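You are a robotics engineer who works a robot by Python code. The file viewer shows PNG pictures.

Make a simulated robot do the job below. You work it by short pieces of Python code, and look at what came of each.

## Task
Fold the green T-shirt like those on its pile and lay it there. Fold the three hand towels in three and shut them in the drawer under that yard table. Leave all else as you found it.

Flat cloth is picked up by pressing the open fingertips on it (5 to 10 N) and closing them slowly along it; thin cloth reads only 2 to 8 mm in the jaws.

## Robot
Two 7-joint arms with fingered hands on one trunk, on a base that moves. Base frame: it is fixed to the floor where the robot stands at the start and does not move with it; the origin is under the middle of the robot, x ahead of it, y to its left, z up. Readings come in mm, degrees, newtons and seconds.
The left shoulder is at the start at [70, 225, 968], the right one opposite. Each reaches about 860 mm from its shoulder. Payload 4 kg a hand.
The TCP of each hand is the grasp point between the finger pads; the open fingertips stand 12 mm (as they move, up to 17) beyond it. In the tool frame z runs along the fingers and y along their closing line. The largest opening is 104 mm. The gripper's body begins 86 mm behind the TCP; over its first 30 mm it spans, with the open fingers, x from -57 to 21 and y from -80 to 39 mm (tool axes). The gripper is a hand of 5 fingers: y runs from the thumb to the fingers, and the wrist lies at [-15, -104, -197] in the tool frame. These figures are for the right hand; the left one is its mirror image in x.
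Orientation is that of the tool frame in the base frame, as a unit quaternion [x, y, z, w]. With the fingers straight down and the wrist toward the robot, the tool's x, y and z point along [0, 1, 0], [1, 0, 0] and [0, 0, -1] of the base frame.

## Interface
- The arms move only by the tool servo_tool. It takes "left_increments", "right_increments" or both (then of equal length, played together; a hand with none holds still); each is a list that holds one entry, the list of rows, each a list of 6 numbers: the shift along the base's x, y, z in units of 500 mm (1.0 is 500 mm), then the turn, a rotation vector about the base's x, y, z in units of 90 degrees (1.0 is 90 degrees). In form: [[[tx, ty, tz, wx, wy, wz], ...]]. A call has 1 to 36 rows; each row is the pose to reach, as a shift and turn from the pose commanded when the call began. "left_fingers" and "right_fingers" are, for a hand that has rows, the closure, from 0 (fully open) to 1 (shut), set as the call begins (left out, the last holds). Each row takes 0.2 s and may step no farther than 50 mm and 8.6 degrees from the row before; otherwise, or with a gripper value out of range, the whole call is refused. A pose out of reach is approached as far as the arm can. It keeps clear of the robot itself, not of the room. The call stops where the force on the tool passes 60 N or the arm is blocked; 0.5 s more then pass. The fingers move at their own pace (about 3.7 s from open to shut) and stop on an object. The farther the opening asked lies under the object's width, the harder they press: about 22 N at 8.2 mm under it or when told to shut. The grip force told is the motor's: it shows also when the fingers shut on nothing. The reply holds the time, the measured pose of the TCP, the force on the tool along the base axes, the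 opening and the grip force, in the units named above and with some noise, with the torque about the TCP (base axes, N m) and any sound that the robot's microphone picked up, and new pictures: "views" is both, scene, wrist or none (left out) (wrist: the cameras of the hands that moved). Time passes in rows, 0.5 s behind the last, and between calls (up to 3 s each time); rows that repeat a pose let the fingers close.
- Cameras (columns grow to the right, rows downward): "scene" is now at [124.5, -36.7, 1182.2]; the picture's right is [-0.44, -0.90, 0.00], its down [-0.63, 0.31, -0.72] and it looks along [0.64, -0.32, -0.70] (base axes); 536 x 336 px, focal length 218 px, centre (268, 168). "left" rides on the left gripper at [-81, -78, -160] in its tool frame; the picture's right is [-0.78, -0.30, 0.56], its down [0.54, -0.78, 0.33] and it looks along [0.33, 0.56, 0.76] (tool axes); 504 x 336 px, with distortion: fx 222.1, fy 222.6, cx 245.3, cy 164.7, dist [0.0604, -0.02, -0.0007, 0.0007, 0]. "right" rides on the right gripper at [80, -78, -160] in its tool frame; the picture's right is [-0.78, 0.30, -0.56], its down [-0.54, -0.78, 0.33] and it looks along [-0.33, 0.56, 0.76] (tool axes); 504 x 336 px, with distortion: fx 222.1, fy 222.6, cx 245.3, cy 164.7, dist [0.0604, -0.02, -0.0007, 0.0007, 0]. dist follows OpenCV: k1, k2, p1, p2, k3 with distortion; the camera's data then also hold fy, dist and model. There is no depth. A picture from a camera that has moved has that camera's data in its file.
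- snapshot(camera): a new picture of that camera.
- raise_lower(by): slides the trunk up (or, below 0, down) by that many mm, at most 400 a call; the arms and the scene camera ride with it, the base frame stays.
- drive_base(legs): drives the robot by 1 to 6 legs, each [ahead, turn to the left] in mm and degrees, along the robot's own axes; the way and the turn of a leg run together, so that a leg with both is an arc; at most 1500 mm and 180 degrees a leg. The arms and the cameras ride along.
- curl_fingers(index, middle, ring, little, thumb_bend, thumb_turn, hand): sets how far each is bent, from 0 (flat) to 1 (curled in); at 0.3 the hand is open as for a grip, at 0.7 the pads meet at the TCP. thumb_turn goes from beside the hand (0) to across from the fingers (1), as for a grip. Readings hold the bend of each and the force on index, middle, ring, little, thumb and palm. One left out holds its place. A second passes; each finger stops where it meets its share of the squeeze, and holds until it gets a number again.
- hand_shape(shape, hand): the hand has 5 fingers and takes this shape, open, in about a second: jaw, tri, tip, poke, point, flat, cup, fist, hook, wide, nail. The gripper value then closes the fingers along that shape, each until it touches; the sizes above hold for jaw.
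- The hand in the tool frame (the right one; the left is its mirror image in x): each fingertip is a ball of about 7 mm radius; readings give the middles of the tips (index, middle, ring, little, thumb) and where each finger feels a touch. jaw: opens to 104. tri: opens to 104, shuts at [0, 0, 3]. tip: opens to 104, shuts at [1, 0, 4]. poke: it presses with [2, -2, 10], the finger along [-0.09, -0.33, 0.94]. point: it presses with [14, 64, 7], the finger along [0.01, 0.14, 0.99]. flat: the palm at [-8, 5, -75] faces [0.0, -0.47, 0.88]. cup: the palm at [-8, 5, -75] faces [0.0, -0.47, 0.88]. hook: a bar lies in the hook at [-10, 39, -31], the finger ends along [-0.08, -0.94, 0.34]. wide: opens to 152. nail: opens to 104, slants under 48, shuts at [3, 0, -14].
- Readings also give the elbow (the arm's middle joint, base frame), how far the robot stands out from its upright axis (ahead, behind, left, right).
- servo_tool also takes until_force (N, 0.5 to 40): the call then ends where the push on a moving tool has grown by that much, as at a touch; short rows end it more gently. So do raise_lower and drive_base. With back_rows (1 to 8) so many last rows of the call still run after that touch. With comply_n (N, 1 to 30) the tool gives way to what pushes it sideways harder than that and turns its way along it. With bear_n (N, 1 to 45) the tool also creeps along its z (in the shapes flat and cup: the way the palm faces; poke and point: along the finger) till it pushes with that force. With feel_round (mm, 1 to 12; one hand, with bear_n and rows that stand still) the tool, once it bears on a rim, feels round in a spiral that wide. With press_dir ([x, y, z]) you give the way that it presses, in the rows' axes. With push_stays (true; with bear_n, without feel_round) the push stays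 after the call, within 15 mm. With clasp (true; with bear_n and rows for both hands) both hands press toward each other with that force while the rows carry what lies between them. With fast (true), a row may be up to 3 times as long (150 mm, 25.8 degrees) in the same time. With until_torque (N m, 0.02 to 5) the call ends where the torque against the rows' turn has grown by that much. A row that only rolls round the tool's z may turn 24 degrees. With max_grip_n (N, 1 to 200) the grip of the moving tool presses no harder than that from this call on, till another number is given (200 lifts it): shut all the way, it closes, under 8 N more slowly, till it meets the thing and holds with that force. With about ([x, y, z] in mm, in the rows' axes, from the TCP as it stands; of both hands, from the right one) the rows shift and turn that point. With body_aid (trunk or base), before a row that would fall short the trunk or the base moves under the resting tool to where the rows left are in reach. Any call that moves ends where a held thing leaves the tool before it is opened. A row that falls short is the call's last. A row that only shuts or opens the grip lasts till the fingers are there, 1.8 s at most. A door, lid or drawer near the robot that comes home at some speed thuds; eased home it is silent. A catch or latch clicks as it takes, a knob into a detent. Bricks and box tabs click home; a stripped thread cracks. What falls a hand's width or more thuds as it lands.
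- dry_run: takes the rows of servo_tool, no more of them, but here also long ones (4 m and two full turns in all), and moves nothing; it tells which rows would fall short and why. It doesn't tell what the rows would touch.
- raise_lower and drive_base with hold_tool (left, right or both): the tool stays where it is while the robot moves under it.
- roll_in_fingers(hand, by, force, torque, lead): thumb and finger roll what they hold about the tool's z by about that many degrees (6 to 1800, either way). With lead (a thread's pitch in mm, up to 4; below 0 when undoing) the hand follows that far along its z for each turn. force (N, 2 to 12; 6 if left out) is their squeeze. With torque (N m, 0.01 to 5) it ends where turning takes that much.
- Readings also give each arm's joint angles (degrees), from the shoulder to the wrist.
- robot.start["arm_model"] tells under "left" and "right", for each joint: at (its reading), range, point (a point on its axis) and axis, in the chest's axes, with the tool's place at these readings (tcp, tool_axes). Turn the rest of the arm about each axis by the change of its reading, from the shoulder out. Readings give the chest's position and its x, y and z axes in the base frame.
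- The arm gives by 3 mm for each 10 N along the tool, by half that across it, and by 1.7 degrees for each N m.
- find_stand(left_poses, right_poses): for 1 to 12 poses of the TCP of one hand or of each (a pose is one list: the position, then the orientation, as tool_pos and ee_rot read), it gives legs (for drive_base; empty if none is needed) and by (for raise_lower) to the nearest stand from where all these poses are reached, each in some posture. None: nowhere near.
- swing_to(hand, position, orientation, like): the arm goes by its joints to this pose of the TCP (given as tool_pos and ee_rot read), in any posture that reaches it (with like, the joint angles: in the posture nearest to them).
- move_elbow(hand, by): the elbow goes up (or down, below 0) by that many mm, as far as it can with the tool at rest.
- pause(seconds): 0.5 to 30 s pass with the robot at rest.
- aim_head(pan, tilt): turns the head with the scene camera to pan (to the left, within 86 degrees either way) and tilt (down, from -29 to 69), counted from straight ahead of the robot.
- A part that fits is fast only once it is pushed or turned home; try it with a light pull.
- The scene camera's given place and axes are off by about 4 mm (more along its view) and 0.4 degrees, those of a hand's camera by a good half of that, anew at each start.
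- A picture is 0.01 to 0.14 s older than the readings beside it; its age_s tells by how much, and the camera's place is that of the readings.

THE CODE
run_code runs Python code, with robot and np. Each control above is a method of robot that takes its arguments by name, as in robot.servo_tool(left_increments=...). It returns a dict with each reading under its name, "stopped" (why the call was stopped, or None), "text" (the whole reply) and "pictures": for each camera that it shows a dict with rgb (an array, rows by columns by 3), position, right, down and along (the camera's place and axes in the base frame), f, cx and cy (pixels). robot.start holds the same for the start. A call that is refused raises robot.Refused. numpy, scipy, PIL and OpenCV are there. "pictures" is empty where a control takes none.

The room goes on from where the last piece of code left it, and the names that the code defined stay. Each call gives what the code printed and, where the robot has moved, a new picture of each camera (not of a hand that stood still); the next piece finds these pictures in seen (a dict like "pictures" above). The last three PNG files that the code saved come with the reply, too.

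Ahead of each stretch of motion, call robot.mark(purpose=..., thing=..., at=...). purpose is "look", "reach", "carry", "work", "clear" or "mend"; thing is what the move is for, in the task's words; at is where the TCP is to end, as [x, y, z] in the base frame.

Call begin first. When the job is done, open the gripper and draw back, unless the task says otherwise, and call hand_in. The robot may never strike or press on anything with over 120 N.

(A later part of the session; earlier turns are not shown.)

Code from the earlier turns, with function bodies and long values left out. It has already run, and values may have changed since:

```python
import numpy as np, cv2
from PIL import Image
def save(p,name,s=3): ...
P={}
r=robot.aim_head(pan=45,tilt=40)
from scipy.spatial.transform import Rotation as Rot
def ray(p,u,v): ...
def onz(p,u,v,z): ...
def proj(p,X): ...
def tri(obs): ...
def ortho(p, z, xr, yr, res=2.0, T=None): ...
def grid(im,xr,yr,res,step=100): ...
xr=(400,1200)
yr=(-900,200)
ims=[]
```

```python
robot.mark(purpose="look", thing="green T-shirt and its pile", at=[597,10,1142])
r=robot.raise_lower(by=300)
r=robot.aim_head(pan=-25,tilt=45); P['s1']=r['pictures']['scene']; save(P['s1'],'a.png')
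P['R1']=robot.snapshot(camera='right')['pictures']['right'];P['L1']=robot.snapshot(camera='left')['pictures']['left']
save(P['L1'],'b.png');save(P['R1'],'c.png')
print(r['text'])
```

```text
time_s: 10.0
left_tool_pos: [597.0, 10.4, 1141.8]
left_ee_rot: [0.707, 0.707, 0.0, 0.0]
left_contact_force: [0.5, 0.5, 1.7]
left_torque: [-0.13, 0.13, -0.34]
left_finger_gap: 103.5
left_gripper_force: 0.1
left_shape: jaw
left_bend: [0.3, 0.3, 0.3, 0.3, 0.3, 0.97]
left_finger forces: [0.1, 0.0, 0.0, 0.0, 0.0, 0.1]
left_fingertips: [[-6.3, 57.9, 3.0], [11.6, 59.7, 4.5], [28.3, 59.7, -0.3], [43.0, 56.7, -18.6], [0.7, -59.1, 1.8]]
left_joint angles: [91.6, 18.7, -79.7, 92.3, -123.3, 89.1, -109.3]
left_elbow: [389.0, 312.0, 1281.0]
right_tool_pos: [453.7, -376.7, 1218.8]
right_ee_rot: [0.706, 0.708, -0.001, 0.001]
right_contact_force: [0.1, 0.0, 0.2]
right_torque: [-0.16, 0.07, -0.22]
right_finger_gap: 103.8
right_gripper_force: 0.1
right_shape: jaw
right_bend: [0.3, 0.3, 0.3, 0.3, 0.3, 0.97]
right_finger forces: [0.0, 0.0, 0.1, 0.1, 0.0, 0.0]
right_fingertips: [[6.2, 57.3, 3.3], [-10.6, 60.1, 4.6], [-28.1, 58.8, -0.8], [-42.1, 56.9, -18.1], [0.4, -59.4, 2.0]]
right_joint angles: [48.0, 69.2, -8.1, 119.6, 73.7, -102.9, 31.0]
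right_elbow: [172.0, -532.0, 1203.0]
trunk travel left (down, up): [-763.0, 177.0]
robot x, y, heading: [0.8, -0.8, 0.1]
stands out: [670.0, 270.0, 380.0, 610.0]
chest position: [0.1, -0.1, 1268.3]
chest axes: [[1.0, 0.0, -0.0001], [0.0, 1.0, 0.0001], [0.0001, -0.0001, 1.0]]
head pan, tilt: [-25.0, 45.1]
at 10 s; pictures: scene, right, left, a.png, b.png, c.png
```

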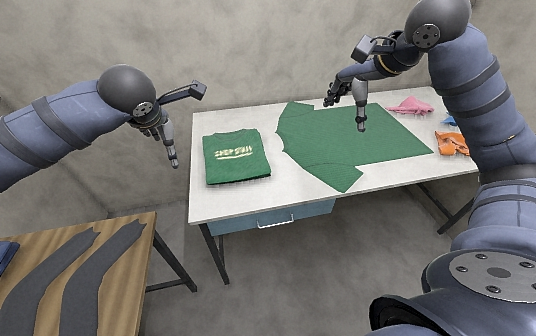

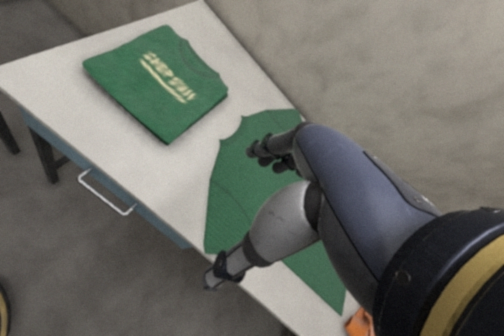

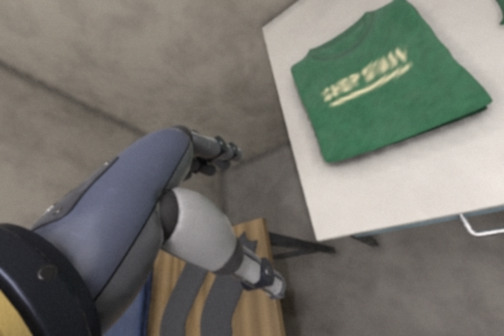

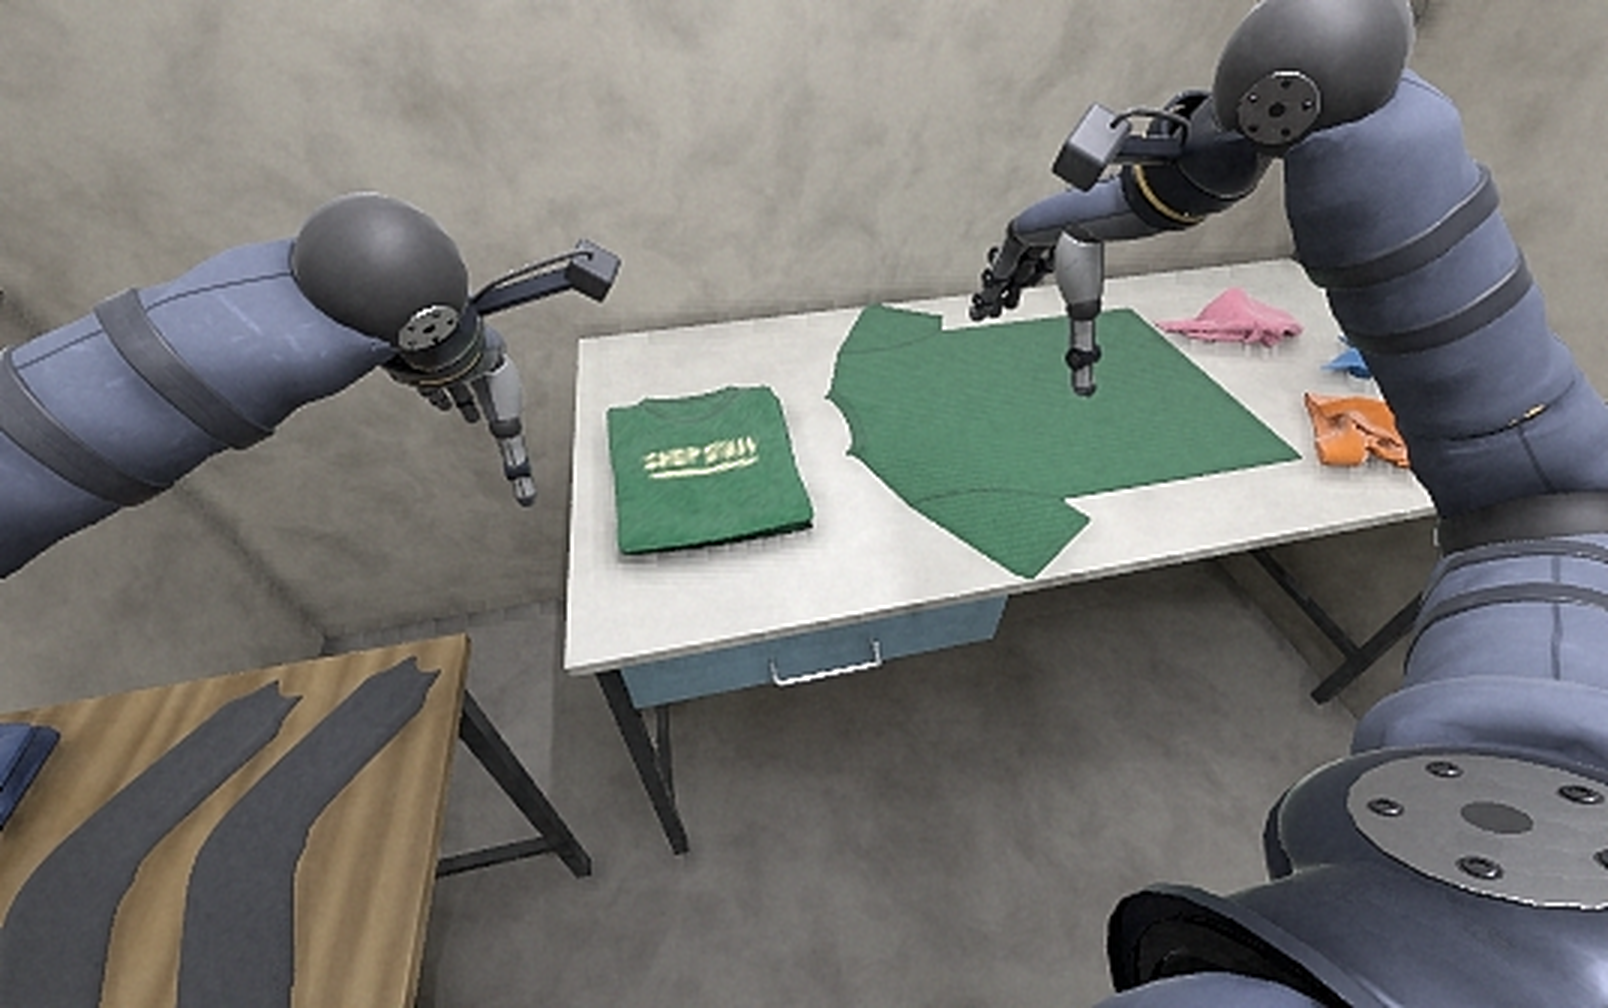

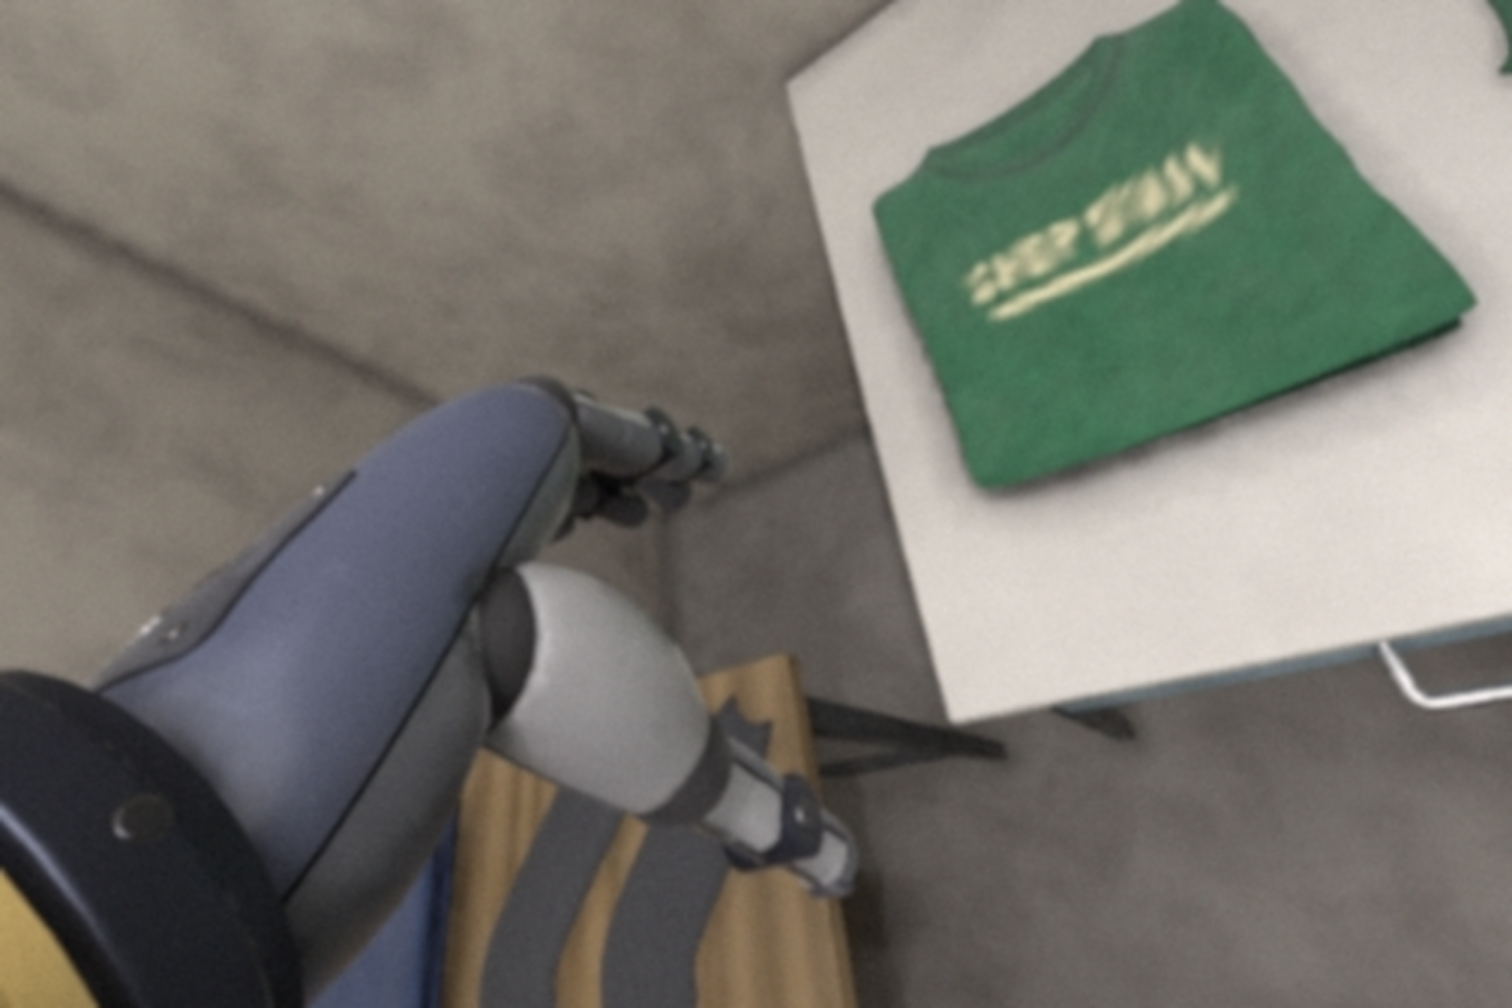

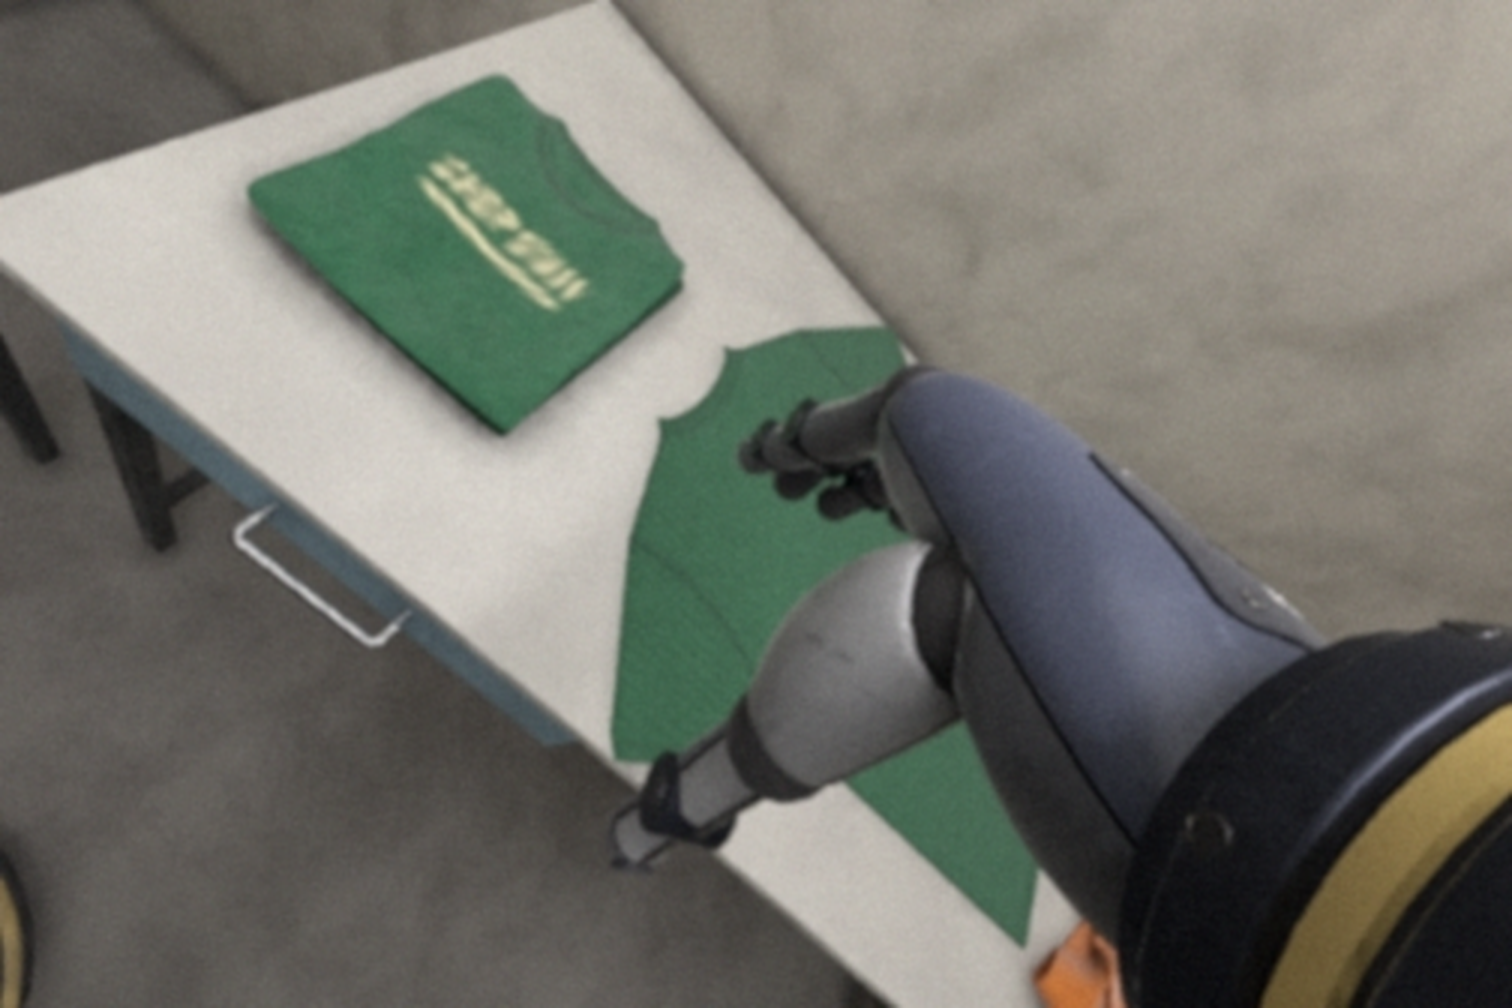

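```python
def t3(*o): return tri([(P[k],u/3-0.33,v/3-0.33) for k,u,v in o])
print('FL corner',t3(('s1',565,667),('L1',951,721),('s0',463,500),('L0',696,655)))
print('BL corner',t3(('s1',580,339),('L1',786,85),('s0',521,194),('R1',608,0)))
print('collar near',t3(('s1',846,457),('R1',660,420),('s0',843,287),('R0',846,249)))
print('collar far',t3(('s1',825,398),('R1',725,347),('s0',816,238),('R0',908,177)))
print('hem near',t3(('s1',1301,458),('R1',1025,947)))
print('pile NL',t3(('s1',620,553),('L1',985,488),('R1',249,190)))
print('pile NR',t3(('s1',814,520),('L1',1476,302),('R1',505,430)))
print('pile FL',t3(('s1',607,408),('L1',873,207),('R1',500,74)))
print('pile FR',t3(('s1',772,388),('R1',683,267)))
print('pile collar L',t3(('s1',642,399),('L1',930,150),('R1',562,120)))
print('pile collar R',t3(('s1',733,387),('L1',1100,38),('R1',654,220)))
print('handle L',t3(('s1',778,683),('R1',238,538),('L1',1425,702),('s0',757,538),('R0',233,354)))
print('handle R',t3(('s1',879,662),('R1',378,642),('s0',888,514),('R0',462,546)))
print('handle R root',t3(('s1',877,642),('R1',408,615),('s0',880,489),('R0',510,507)))
print('drawer BL',t3(('s1',636,709),('s0',572,585),('L0',955,655)))
print('drawer BR',t3(('s1',994,637),('s0',1034,498),('R1',545,745),('R0',700,725)))
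print('wood corner',t3(('s1',467,634),('s0',332,467),('L1',793,654)))
print('wood leg',onz(P['s1'],585/3,875/3,0),'white leg',onz(P['s1'],682/3,853/3,0),onz(P['s1'],1318/3,702/3,0))
print('wall right', onz(P['r1'],1100/3,625/3,0), onz(P['r1'],1600/3,835/3,0))
```

```text
FL corner (array([614.9,  52.6, 801.3]), [[-1.1, 0.3], [2.9, -0.3], [-2.6, -0.8], [3.4, -0.8]])
BL corner (array([1355.4, -111.2,  798.4]), [[-0.8, -0.2], [1.6, -0.8], [-0.9, -0.4], [0.1, 0.9]])
collar near (array([ 817.7, -428.7,  801.2]), [[-0.3, -1.1], [-0.9, 1.1], [-0.6, -0.5], [-0.5, 1.9]])
collar far (array([ 964., -462.,  805.]), [[-0.5, -0.2], [-0.2, 1.7], [-1.0, -0.5], [0.9, 0.6]])
hem near (array([  515.2, -1110.7,   778.3]), [[-0.4, 0.2], [0.6, 0.4]])
pile NL (array([745.9, -49.4, 826. ]), [[-1.0, -0.9], [0.3, -0.8], [-0.9, 2.4]])
pile NR (array([ 689.5, -306.9,  827.7]), [[-1.1, -0.7], [0.7, 1.0], [0.6, 1.6]])
pile FL (array([1042.1, -104. ,  840.8]), [[-0.7, 0.1], [0.9, -1.2], [-0.3, 0.2]])
pile FR (array([ 963.5, -362.7,  860.1]), [[-0.6, -1.0], [-0.6, 1.8]])
pile collar L (array([1076.6, -169.8,  819.1]), [[-0.2, -0.4], [-0.1, -0.1], [-0.3, 0.7]])
pile collar R (array([1031.2, -312.6,  831.6]), [[-1.5, -0.6], [2.0, -0.6], [0.2, 1.3]])
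handle L (array([ 535.1, -184.5,  718.2]), [[-0.7, -0.1], [-1.0, 0.8], [0.9, -1.6], [-0.6, -0.6], [-0.2, 2.3]])
handle R (array([ 510.1, -319.2,  713.8]), [[-1.1, -0.2], [-0.3, 1.1], [-0.3, -0.4], [1.1, 1.7]])
handle R root (array([ 538.6, -328.1,  720.7]), [[-1.8, -0.8], [-0.0, 1.5], [0.3, -0.3], [0.2, 2.2]])
drawer BL (array([610.3,  -5.5, 659.4]), [[-0.8, 0.4], [-1.3, -0.4], [4.7, -0.8]])
drawer BR (array([ 500.8, -513.4,  662.4]), [[-1.0, -0.2], [-0.8, -0.3], [0.8, 1.7], [-0.4, 1.0]])
wood corner (array([717.9, 153.2, 794.7]), [[-0.5, 0.1], [-1.1, -0.2], [1.5, -0.5]])
wood leg [681.75498278 199.56617467   0.        ] white leg [637.78829335   7.177095     0.        ] [ 3.05723173e+02 -1.51495209e+03  2.27373675e-13]
wall right [  -94.057132   -1465.25791834     0.        ] [ -980.12779208 -1284.71533403     0.        ]
at 10 s; pictures: none, as the robot has not moved
```

```python
TH=np.radians(-12.3); O=np.array([614.5,52.0,0]); ZT=801.0
RT=Rot.from_euler('z',TH); RM=RT.as_matrix()
def W(p): return np.asarray(p,float)@RM.T+O      # table -> base
def Tb(p): return (np.asarray(p,float)-O)@RM       # base -> table
def top(p,z=None,ur=(-150,850),vr=(-1750,100),res=1.2,g=True,step=100):
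    im=ortho(p,ZT if z is None else z,ur,vr,res,T=W)
    return grid(im,ur,vr,res,step) if g else im
def show(im,name): Image.fromarray(im).save(name)
show(top(P['s1']),'a.png')
show(np.hstack([top(P[k],830,(50,650),(-450,0),0.9,step=50) for k in ('s1','L1','R1')]),'b.png')
print(Tb([0,0,0]),Tb([717.9,153.2,795]),Tb([535,-184,718]),Tb([510,-319,714]),Tb([610,-5,659]),Tb([500.8,-513,662]),Tb([305,-1515,0]),Tb([-94,-1465,0]),Tb([-980,-1284,0]))
print(Tb(onz(P['s1'],418/3,1000/3,795)),Tb(onz(P['l1'],600/3,815/3,795)))
```

```text
[-589.3169254  -181.71354224    0.        ] [ 79.46783731 120.90435407 795.        ] [ -27.39995201 -247.51867128  718.        ] [ -23.06698922 -384.74558348  714.        ] [  7.74602693 -56.65023448 659.        ] [   9.27208643 -576.25230448  662.        ] [   31.42301001 -1596.96331969     0.        ] [ -369.06969351 -1633.11016509     0.        ] [-1273.29057237 -1645.00983836     0.        ]
[-297.87826469  108.4027049   795.        ] [-499.43059418  118.15811864  795.        ]
at 10 s; pictures: a.png, b.png
```

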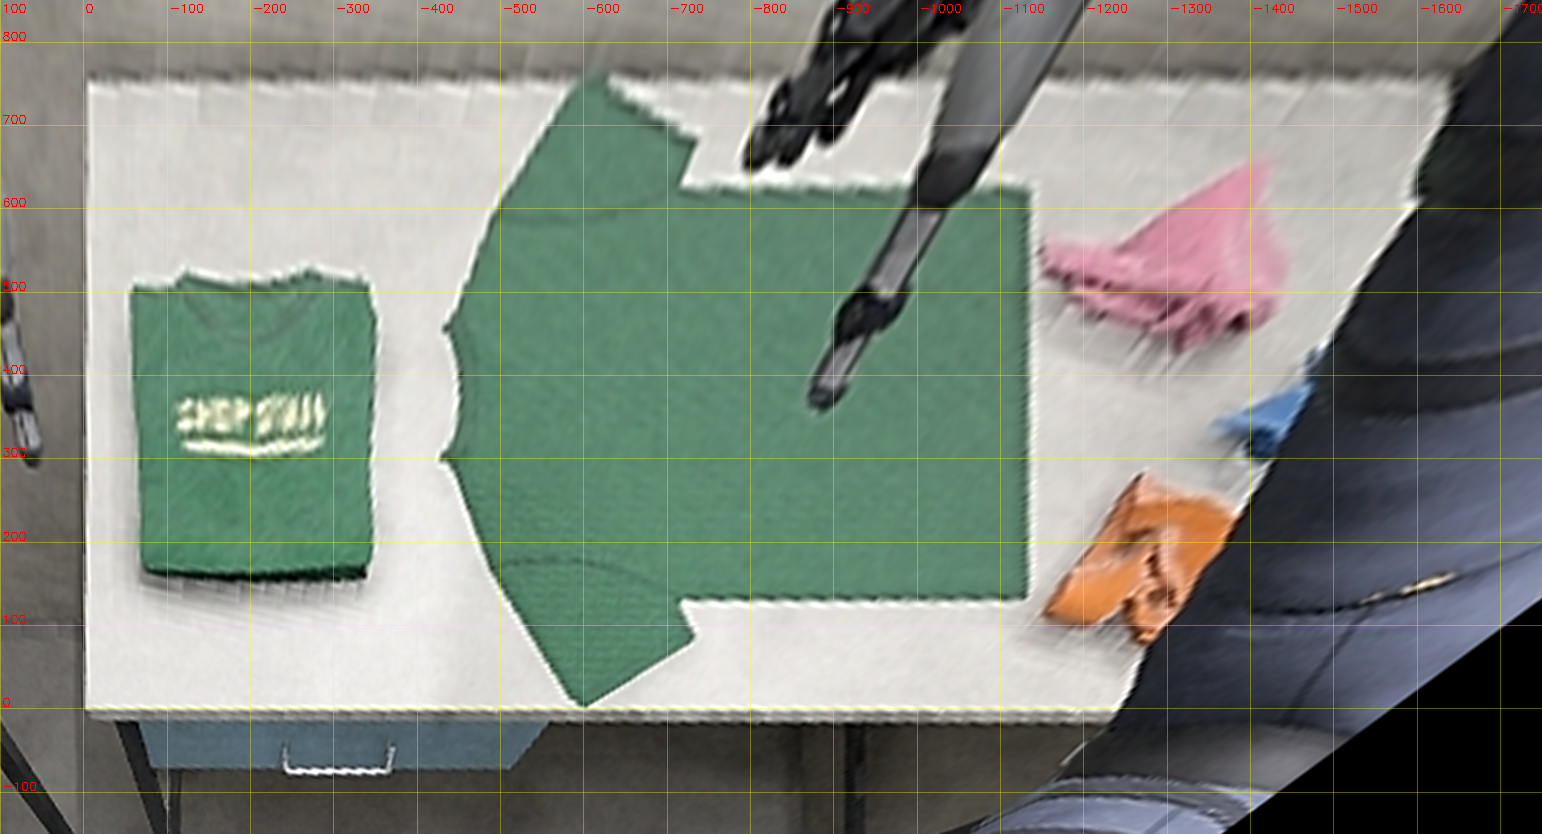

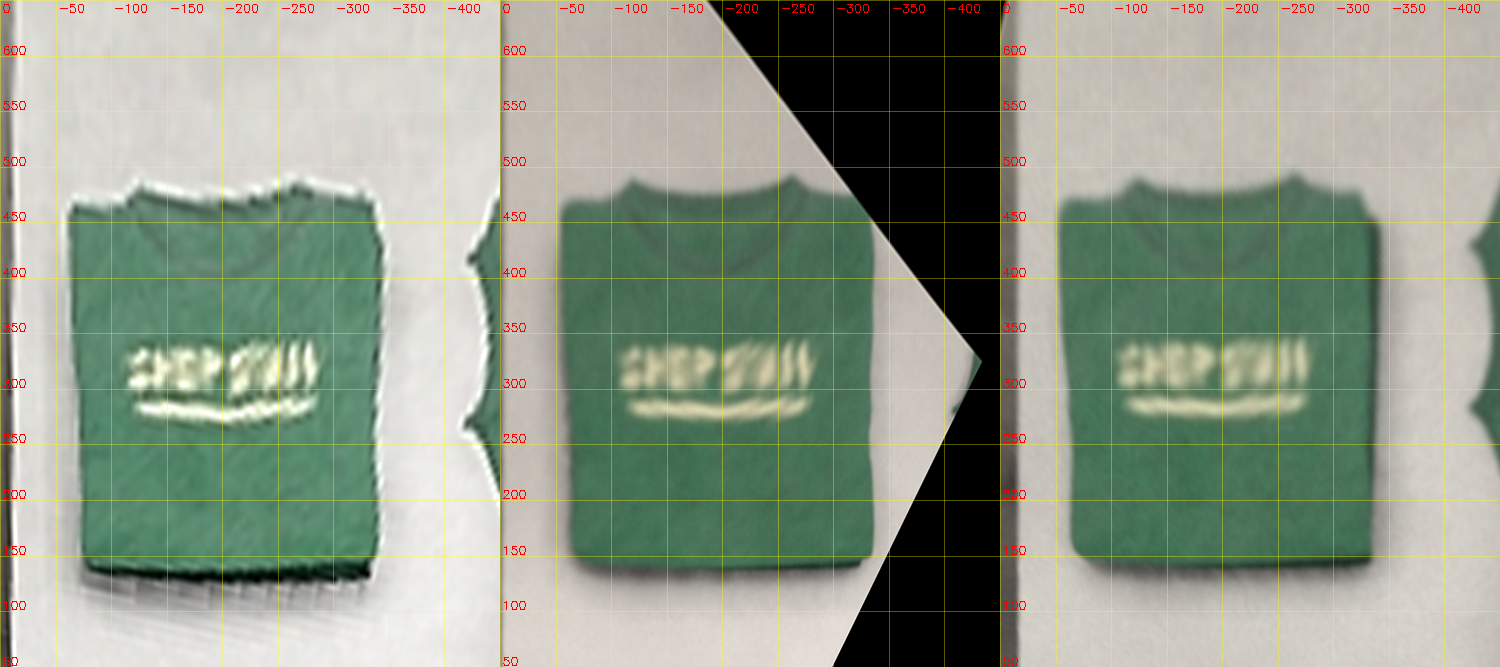

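```python
AM=robot.start['arm_model']
class Arm:
    def __init__(s,side):
        m=AM[side]; s.side=side
        s.q0=np.radians(m['at']); s.lo,s.hi=np.radians(np.array(m['range'])).T
        s.pt=np.array(m['point']); s.ax=np.array(m['axis']); s.ax/=np.linalg.norm(s.ax,axis=1)[:,None]
        s.tcp=np.array(m['tcp']); s.R0=Rot.from_matrix(np.array(m['tool_axes']).T).as_matrix()
        s.K=[np.array([[0,-a[2],a[1]],[a[2],0,-a[0]],[-a[1],a[0],0]]) for a in s.ax]
    def fk(s,q):
        R=np.eye(3);t=np.zeros(3);pts=[];axs=[]
        for i in range(7):
            pts.append(R@s.pt[i]+t);axs.append(R@s.ax[i])
            d=q[i]-s.q0[i];K=s.K[i];Ri=np.eye(3)+np.sin(d)*K+(1-np.cos(d))*K@K
            t=R@(s.pt[i]-Ri@s.pt[i])+t;R=R@Ri
        return R@s.tcp+t,R@s.R0,np.array(pts),np.array(axs)
    def ik(s,p,R,q,n=60,mid=0.02):
        q=q.copy();c=(s.lo+s.hi)/2;h=(s.hi-s.lo)/2
        for it in range(n):
            pp,RR,pts,axs=s.fk(q)
            e=np.r_[(p-pp)/300,Rot.from_matrix(R@RR.T).as_rotvec()]
            J=np.vstack([np.cross(axs,pp-pts).T/300,axs.T])
            x=(q-c)/h; w=1/(1+30*np.abs(x)**12)
            Jw=J*w; Ji=Jw.T@np.linalg.inv(Jw@J.T+1e-4*np.eye(6))
            dq=Ji@e
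            if it<n-8: dq+=(np.eye(7)-Ji@J)@(-mid*x**3*5)
            m=np.abs(dq).max()
            if m>0.3: dq*=0.3/m
            q=np.clip(q+dq,s.lo+0.01,s.hi-0.01)
        pp,RR,pts,axs=s.fk(q)
        return q,np.linalg.norm(p-pp),np.degrees(Rot.from_matrix(R@RR.T).magnitude()),pts
ARM={k:Arm(k) for k in ('left','right')}
RD=np.array([[0,1,0],[1,0,0],[0,0,-1.]]).T
def Rt(yaw=0,pitch=0,roll=0):
    # in table frame; yaw ccw; pitch>0 : fingers swing forward (wrist back/low); roll about the closing line
    return (Rot.from_euler('z',yaw,degrees=True)*Rot.from_euler('y',-pitch,degrees=True)*Rot.from_euler('x',roll,degrees=True)).as_matrix()@RD
def tochest(p,R,st):
    u,v,h,z=st; Rz=Rot.from_euler('z',h,degrees=True).as_matrix()
    return Rz.T@(np.array(p,float)-[u,v,z]),Rz.T@R
qR=ARM['right'].q0; qL=ARM['left'].q0
p,R,pts,_=ARM['left'].fk(qR); print('left with right angles',p.round(),R.round(2))
for sg in [(1,1,-1,1,-1,-1,-1),(1,1,1,1,-1,-1,-1),(1,1,-1,1,-1,1,-1),(1,1,1,1,1,1,1),(1,1,-1,1,1,-1,1)]:
    p,R,pts,_=ARM['left'].fk(qR*sg); print(sg,p.round(),pts[3].round())
```

```text
left with right angles [454. 377. -49.] [[ 0.  1.  0.]
 [ 1. -0.  0.]
 [ 0.  0. -1.]]
(1, 1, -1, 1, -1, -1, -1) [418. 297.  72.] [168. 535. -61.]
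(1, 1, 1, 1, -1, -1, -1) [429. 270. -22.] [172. 533. -65.]
(1, 1, -1, 1, -1, 1, -1) [126. 572. 242.] [168. 535. -61.]
(1, 1, 1, 1, 1, 1, 1) [454. 377. -49.] [172. 533. -65.]
(1, 1, -1, 1, 1, -1, 1) [ 73. 429. 264.] [168. 535. -61.]
at 10 s; pictures: none, as the robot has not moved
```

```python
def solve(side,p,R,st,q=None):
    pc,Rc=tochest(p,R,st)
    q=ARM['right'].q0 if q is None else q
    return ARM[side].ik(pc,Rc,q)
def rep(side,lst,st,q=None):
    for nm,p,R in lst:
        q,e,a,pts=solve(side,p,R,st,q)
        print(f'  {side[0]} {nm:12s} err {e:4.0f} {a:3.0f} q',np.degrees(q).round().astype(int),'elbow',pts[3].round().astype(int),'reach',int(np.linalg.norm(pts[5]-pts[1])))
    return q
zg=812
for st in [(-230,-830,0,1200),(-230,-830,0,1100),(-280,-830,0,1150)]:
    print(st)
    rep('left',[('nsleeve',(35,-610,zg),Rt()),('top',(238,-610,zg+190),Rt()),('end',(440,-610,zg),Rt()),('drag0',(255,-480,zg),Rt()),('drag1',(65,-480,zg),Rt()),('fsleeve',(535,-610,zg),Rt()),('ftop',(328,-610,zg+190),Rt()),('fend',(120,-610,zg),Rt())],st)
    rep('right',[('nhem',(150,-1110,zg),Rt()),('end',(330,-1110,zg),Rt()),('drag1',(65,-1110,zg),Rt()),('fhem',(415,-1110,zg),Rt())],st)
```

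```text
(-230, -830, 0, 1200)
  l nsleeve      err   44   6 q [-34  52 -23 143  -9 -71  58] elbow [ -32  481 -183] reach 239
  l top          err    0   0 q [ 73  63 -71 133  53 -83  68] elbow [229 512 -41] reach 293
  l end          err    0   0 q [ 54  35 -65  75  37 -56  44] elbow [ 304  398 -157] reach 531
  l drag0        err    0   0 q [ 28  72 -54 112  35 -48  53] elbow [ 136  533 -100] reach 390
  l drag1        err    0   0 q [  8  98 -68 138 -10 -42 100] elbow [ 74 555  26] reach 265
  l fsleeve      err    0   0 q [ 61  15 -52  36  39 -48  19] elbow [ 359  295 -144] reach 620
  l ftop         err    0   0 q [ 73  54 -69 114  53 -80  57] elbow [272 481 -54] reach 383
  l fend         err    0   0 q [ 20  66 -65 140   6 -73  78] elbow [ 129  519 -140] reach 259
  r nhem         err    0   0 q [-19  44  -7 134  18 -69  35] elbow [  12 -454 -231] reach 289
  r end          err    0   0 q [ 23  43 -31 102  28 -67  34] elbow [ 184 -442 -222] reach 435
  r drag1        err    5   1 q [-13  82 -43 143  -3 -59  86] elbow [  71 -550  -60] reach 239
  r fhem         err    0   0 q [ 42  39 -46  81  35 -59  32] elbow [ 257 -422 -188] reach 512
(-230, -830, 0, 1100)
  l nsleeve      err  184  27 q [-44  46   3 143   9 -87  45] elbow [ -75  463 -178] reach 239
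  l top          err    0   0 q [102  63 -83 129  72 -86  66] elbow [233 510  38] reach 310
  l end          err    0   0 q [ 68  40 -72  84  47 -64  46] elbow [318 423 -93] reach 504
  l drag0        err    0   0 q [ 45  79 -59 121  49 -56  50] elbow [132 546 -47] reach 352
  l drag1        err   60   7 q [ 35 114 -76 143  18 -37  81] elbow [  6 534  99] reach 239
  l fsleeve      err    0   0 q [ 67  21 -53  50  42 -61  23] elbow [ 364  327 -111] reach 597
  l ftop         err    0   0 q [ 96  54 -80 111  68 -82  57] elbow [278 481  27] reach 396
  l fend         err   60   8 q [ 49  74 -75 143  26 -81  81] elbow [157 536 -70] reach 239
  r nhem         err    6   1 q [ -2  74 -17 143  35 -72  60] elbow [  86 -541  -95] reach 239
  r end          err    0   0 q [ 43  55 -46 109  42 -73  44] elbow [ 216 -487 -138] reach 402
  r drag1        err  133  16 q [ 21 105 -60 143  15 -56  89] elbow [  56 -549   65] reach 239
  r fhem         err    0   0 q [ 54  45 -51  89  44 -69  35] elbow [ 274 -448 -134] reach 484
(-280, -830, 0, 1150)
  l nsleeve      err   59   8 q [-14  57 -26 143   8 -82  59] elbow [  44  497 -186] reach 239
  l top          err    0   0 q [ 87  59 -77 122  61 -82  62] elbow [257 498  -6] reach 347
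  l end          err    0   0 q [ 64  30 -67  64  45 -57  37] elbow [ 338  374 -124] reach 563
  l drag0        err    0   0 q [ 41  68 -56 107  45 -54  45] elbow [168 526 -96] reach 411
  l drag1        err    0   0 q [ 19  99 -61 139  16 -42  82] elbow [ 68 554  35] reach 261
  l fsleeve      err   21   1 q [ 73  10 -66  20  56 -45  13] elbow [386 262 -90] reach 637
  l ftop         err    0   0 q [ 85  49 -74 101  60 -79  52] elbow [301 461 -16] reach 436
  l fend         err    0   0 q [ 39  66 -69 138  22 -75  75] elbow [ 171  518 -114] reach 266
  r nhem         err    0   0 q [  3  59 -21 131  29 -73  48] elbow [  98 -504 -175] reach 300
  r end          err    0   0 q [ 40  45 -42  95  37 -68  35] elbow [ 238 -447 -178] reach 463
  r drag1        err   12   1 q [  5  83 -43 143  17 -62  77] elbow [  89 -551  -51] reach 239
  r fhem         err    0   0 q [ 53  35 -48  71  40 -62  27] elbow [ 300 -402 -159] reach 543
at 10 s; pictures: none, as the robot has not moved
```

```python
from scipy.optimize import least_squares
S={}
def upd(r):
    S.clear(); S.update(r); return r
upd(r)
def stand(r=None):
    r=r or S; x,y,h=r['robot x, y, heading']; t=Tb([x,y,0]); return (t[0],t[1],h-np.degrees(TH),r['chest position'][2])
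def sim_legs(st,legs):
    u,v,h=st[:3]; h=np.radians(h)
    for d,a in legs:
        a=np.radians(a)
        if abs(a)<1e-6: u+=d*np.cos(h); v+=d*np.sin(h)
        else: u+=d/a*(np.sin(h+a)-np.sin(h)); v+=-d/a*(np.cos(h+a)-np.cos(h))
        h+=a
    return np.array([u,v,np.degrees(h)])
st=stand(); print(st)
goal=np.array([-295,-825,0])
f=lambda x:[[130,x[0]],[x[1],0],[150,x[2]]]
x=least_squares(lambda x:sim_legs(st,f(x))-goal,[-90,500,80]).x
legs=[[round(float(a),1),round(float(b),1)] for a,b in f(x)]; print(legs)
robot.mark(purpose="reach", thing="green T-shirt", at=W([35,-610,812]).round().tolist())
r=upd(robot.drive_base(legs=legs)); print(r['stopped'],stand())
r=upd(robot.aim_head(pan=0,tilt=60)); P['s2']=r['pictures']['scene']; save(P['s2'],'a.png'); show(top(P['s2']),'b.png')
print(r['text'])
```

```text
(np.float64(-588.3648646356025), np.float64(-182.32475438713504), np.float64(12.4), 1268.3)
[[130.0, -92.0], [498.0, 0.0], [150.0, 79.6]]
None (np.float64(-280.7520750007608), np.float64(-828.0153394610314), np.float64(0.5), 1268.3)
time_s: 21.9
left_tool_pos: [750.9, -806.3, 1142.1]
left_ee_rot: [0.777, 0.629, 0.0, 0.0]
left_contact_force: [1.4, 1.8, 0.9]
left_torque: [-0.07, 0.46, -0.45]
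left_finger_gap: 103.5
left_gripper_force: 0.0
left_shape: jaw
left_bend: [0.3, 0.3, 0.3, 0.3, 0.3, 0.97]
left_finger forces: [0.1, 0.0, 0.0, 0.1, 0.1, 0.0]
left_fingertips: [[-6.3, 57.9, 3.0], [11.6, 59.7, 4.5], [28.3, 59.7, -0.3], [43.0, 56.7, -18.6], [0.7, -59.1, 1.8]]
left_joint angles: [91.7, 18.7, -79.8, 92.2, -123.2, 89.1, -109.3]
left_elbow: [610.0, -468.0, 1281.0]
right_tool_pos: [530.2, -1155.3, 1219.4]
right_ee_rot: [0.776, 0.631, -0.001, 0.001]
right_contact_force: [1.6, 0.3, 0.4]
right_torque: [-0.15, 0.21, -0.1]
right_finger_gap: 103.8
right_gripper_force: 0.0
right_shape: jaw
right_bend: [0.3, 0.3, 0.3, 0.3, 0.3, 0.97]
right_finger forces: [0.0, 0.0, 0.0, 0.0, 0.0, 0.0]
right_fingertips: [[6.2, 57.3, 3.3], [-10.6, 60.1, 4.6], [-28.1, 58.8, -0.8], [-42.1, 56.9, -18.1], [0.4, -59.4, 2.0]]
right_joint angles: [48.3, 69.1, -8.2, 119.5, 73.7, -103.0, 31.0]
right_elbow: [223.0, -1249.0, 1203.0]
trunk travel left (down, up): [-763.0, 177.0]
robot x, y, heading: [163.8, -697.2, -11.8]
stands out: [670.0, 270.0, 380.0, 610.0]
chest position: [164.7, -692.7, 1268.3]
chest axes: [[0.9782, -0.2076, -0.0001], [0.2076, 0.9782, 0.0001], [0.0001, -0.0001, 1.0]]
head pan, tilt: [-0.1, 60.1]
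at 22 s; pictures: scene, right, left, a.png, b.png
```

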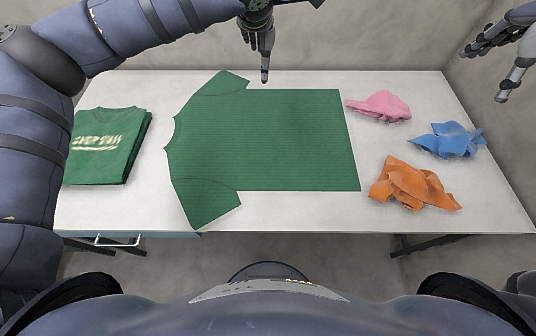

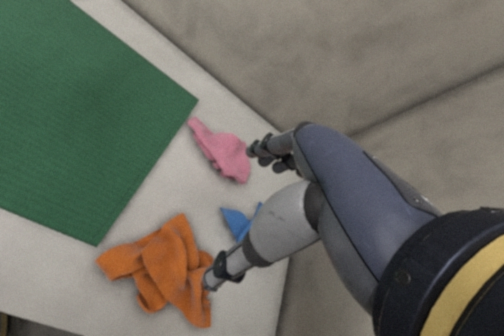

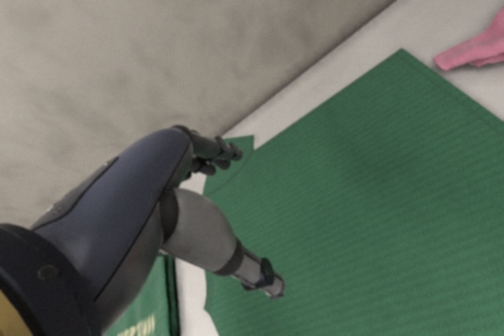

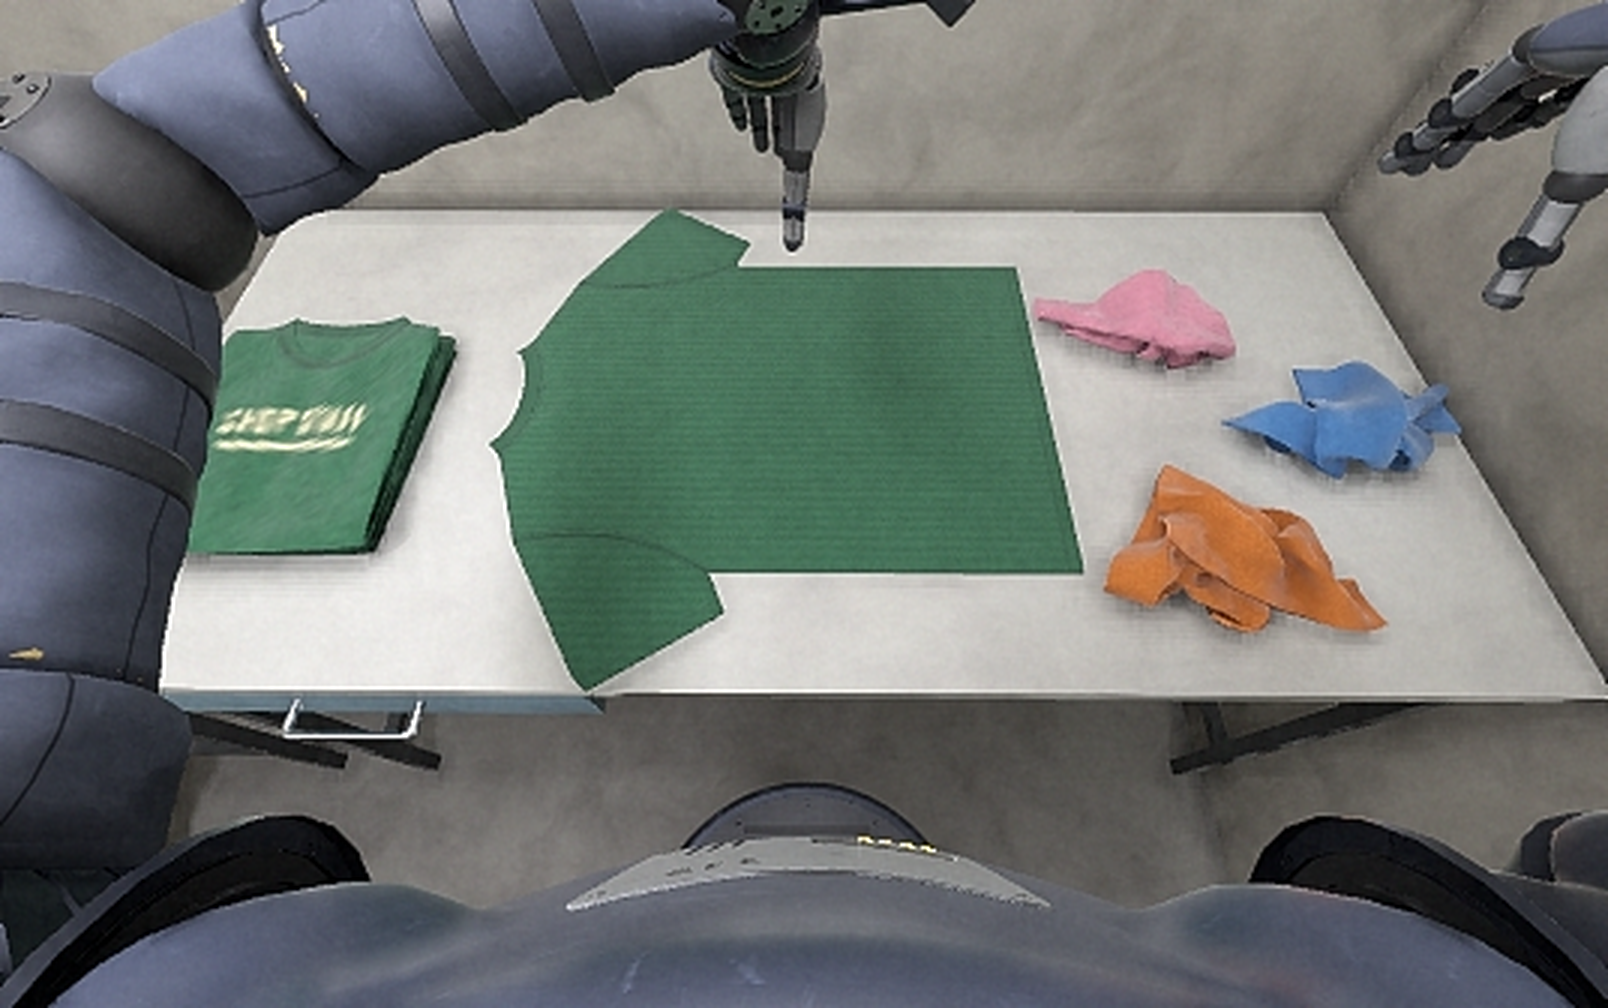

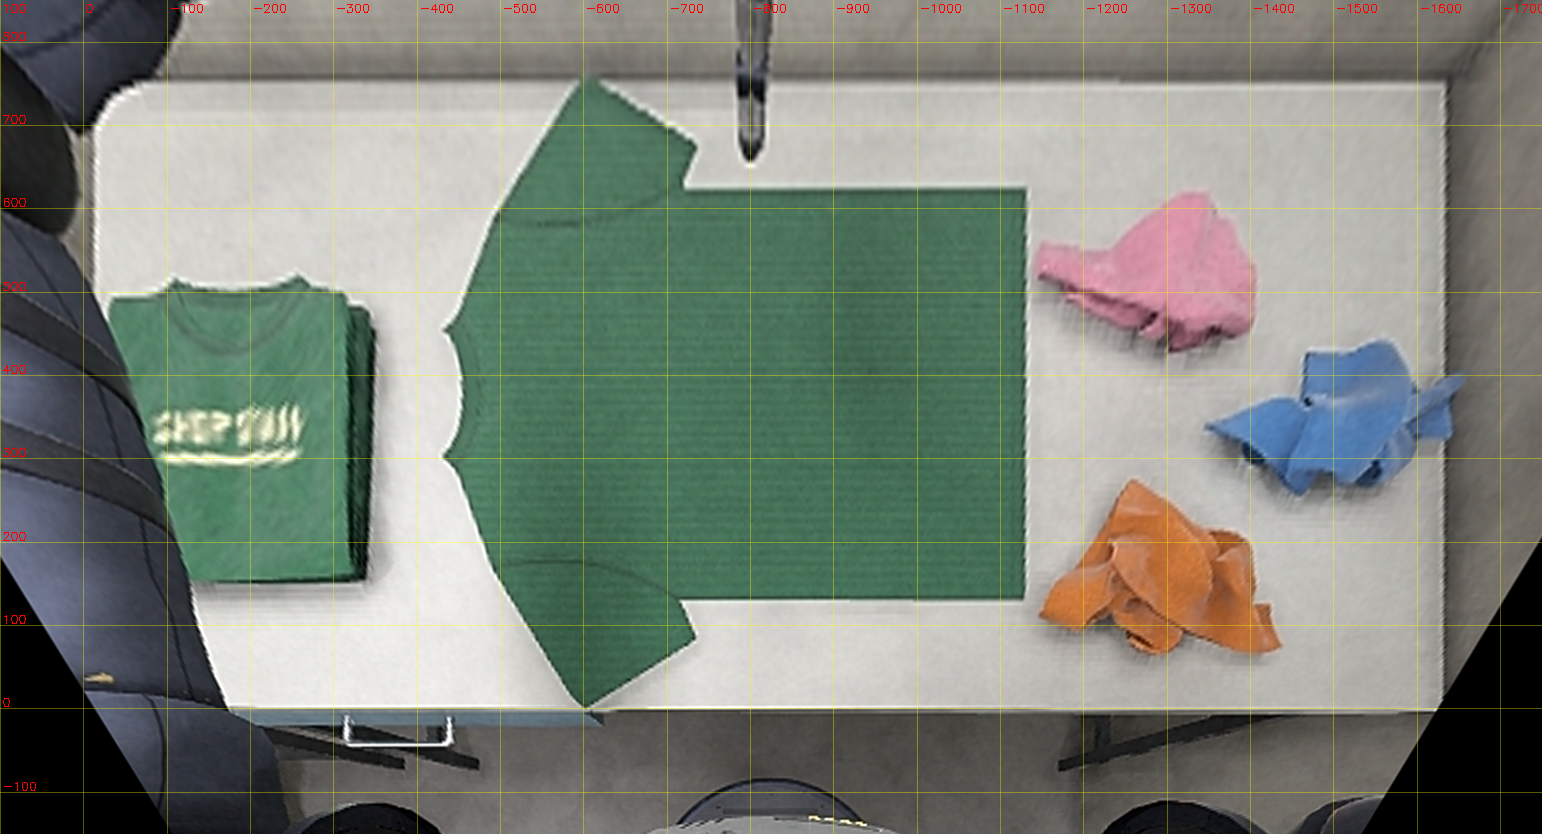

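```python
from scipy.interpolate import PchipInterpolator, CubicSpline
from scipy.spatial.transform import Slerp, RotationSpline
def cur(side,r=None):
    r=r or S
    return Tb(r[side+'_tool_pos']), RM.T@Rot.from_quat(r[side+'_ee_rot']).as_matrix()
def quat(R): return Rot.from_matrix(RM@R).as_quat().tolist()
def ypr(R):
    a=Rot.from_matrix(R@RD.T).as_euler('ZYX',degrees=True); return np.array([a[0],-a[1],a[2]]).round(1)
def plan(wps,step=35,astep=6.5,ease=True,start=None,hold=0):
    """wps: {side:[(p,R),...]} same count for both; returns {side:[(p,R)...]} per row (table frame)"""
    K={s:[(start[s] if start else cur(s))]+[(np.array(p,float),R) for p,R in w] for s,w in wps.items()}
    n=len(next(iter(K.values())))
    seg=np.zeros(n-1)
    for k in K.values():
        for i in range(n-1):
            seg[i]=max(seg[i],np.linalg.norm(k[i+1][0]-k[i][0])/step,np.degrees(Rot.from_matrix(k[i+1][1]@k[i][1].T).magnitude())/astep,1e-3)
    t=np.r_[0,np.cumsum(seg)]; tt=np.linspace(0,t[-1],400)
    F={s:(PchipInterpolator(t,np.array([a[0] for a in k])),Slerp(t,Rot.from_matrix([a[1] for a in k]))) for s,k in K.items()}
    d=np.zeros(399)
    for fp,fr in F.values():
        pp=fp(tt);rr=fr(tt)
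        d=np.maximum(d,np.maximum(np.linalg.norm(np.diff(pp,axis=0),axis=1)/step,np.degrees((rr[1:]*rr[:-1].inv()).magnitude())/astep))
    L=np.r_[0,np.cumsum(d+1e-9)]
    N=int(np.ceil(L[-1]+(1.6 if ease else 0)))
    w=np.ones(max(N,1))
    if ease and N>=4: w[0]=w[-1]=0.4; w[1]=w[-2]=0.8
    ss=np.clip(np.interp(np.cumsum(w)/w.sum()*L[-1],L,tt),0,t[-1])
    out={s:[(fp(x),fr(x).as_matrix()) for x in ss] for s,(fp,fr) in F.items()}
    for s in out: out[s]+= [out[s][-1]]*hold
    return out
def rows(side,poses,base=None):
    p0,R0=base or cur(side)
    return [[[*((RM@(p-p0))/500).round(5).tolist(),*((RM@Rot.from_matrix(R@R0.T).as_rotvec())/(np.pi/2)).round(5).tolist()] for p,R in poses]]
def brief(r=None):
    r=r or S
    if r.get('stopped'): print('STOPPED',r['stopped'])
    for s in ('left','right'):
        p,R=cur(s,r); print(s[0],p.round(),ypr(R),'F',(RM.T@np.array(r[s+'_contact_force'])).round(1),'gap',r[s+'_finger_gap'],'grip',r[s+'_gripper_force'],'ff',r[s+'_finger forces'],'q',np.round(r[s+'_joint angles']).astype(int))
    print('t',r['time_s'],'stand',np.round(stand(r),1), [ (k,r[k]) for k in r if 'sound' in k or 'short' in k or 'note' in k])
def dry(pl):
    kw={s+'_increments':rows(s,v) for s,v in pl.items()}
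    r=robot.dry_run(**kw); print(len(next(iter(pl.values()))),'rows:',r['text'][:700]); return r
def run(pl,fl=None,fr=None,**kw):
    n=len(next(iter(pl.values()))); i=0
    while i<n:
        m=n-i if n-i<=36 else min(36,(n-i+1)//2 if n-i<=72 else 36)
        k={s+'_increments':rows(s,v[i:i+m]) for s,v in pl.items()}
        if fl is not None and 'left' in pl: k['left_fingers']=fl
        if fr is not None and 'right' in pl: k['right_fingers']=fr
        r=upd(robot.servo_tool(**k,**kw)); i+=m
        if r['stopped']: print('STOPPED',r['stopped']); break
    return r
def go(L=None,R=None,fl=None,fr=None,step=35,astep=6.5,hold=0,**kw):
    w={}
    if L: w['left']=L
    if R: w['right']=R
    return run(plan(w,step,astep,hold=hold),fl,fr,**kw)
def mark(purpose,thing,p): robot.mark(purpose=purpose,thing=thing,at=W(p).round().tolist())
def snap(c='scene'): return robot.snapshot(camera=c)['pictures'][c]
st=stand(); print(st)
q=rep('left',[('pre',(130,-612,910),Rt()),('pre2',(50,-612,850),Rt()),('grasp',(40,-612,815),Rt()),('a',(110,-612,890),Rt()),('top',(238,-612,950),Rt()),('end',(405,-612,835),Rt(0,-10))],st)
q=rep('right',[('pre2',(155,-1100,860),Rt()),('grasp',(155,-1100,815),Rt()),('end',(300,-1100,835),Rt(0,-30))],st)
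dry(plan({'right':[((165,-1120,920),Rt()),((155,-1100,828),Rt())]}))
```

```text
(np.float64(-280.7520750007608), np.float64(-828.0153394610314), np.float64(0.5), 1268.3)
  l pre          err    0   0 q [ 11  51 -37 134  17 -80  55] elbow [ 126  475 -209] reach 287
  l pre2         err    0   0 q [ -5  57 -44 137  -1 -71  67] elbow [  69  494 -192] reach 272
  l grasp        err    0   0 q [ -7  56 -47 132  -7 -66  70] elbow [  60  490 -198] reach 296
  l a            err    0   0 q [ 12  56 -46 135  13 -76  63] elbow [ 123  492 -188] reach 283
  l top          err    0   0 q [ 42  51 -55 117  32 -77  56] elbow [ 227  471 -156] reach 367
  l end          err    0   0 q [ 55  22 -57  52  42 -59  27] elbow [ 331  332 -172] reach 592
  r pre2         err    0   0 q [ -6  44 -16 123  19 -68  37] elbow [  65 -452 -241] reach 340
  r grasp        err    0   0 q [ -4  48 -26 117  15 -59  45] elbow [  74 -465 -227] reach 369
  r end          err    0   0 q [ 52  35 -58  65  56 -77  24] elbow [ 298 -398 -166] reach 561
14 rows: every row is in reach
right fingertips at the last pose, as now bent (base frame): [[589.0, -1062.0, 825.0], [587.0, -1079.0, 824.0], [583.0, -1096.0, 828.0], [578.0, -1110.0, 847.0], [474.0, -1043.0, 826.0]]
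at 22 s; pictures: scene
```

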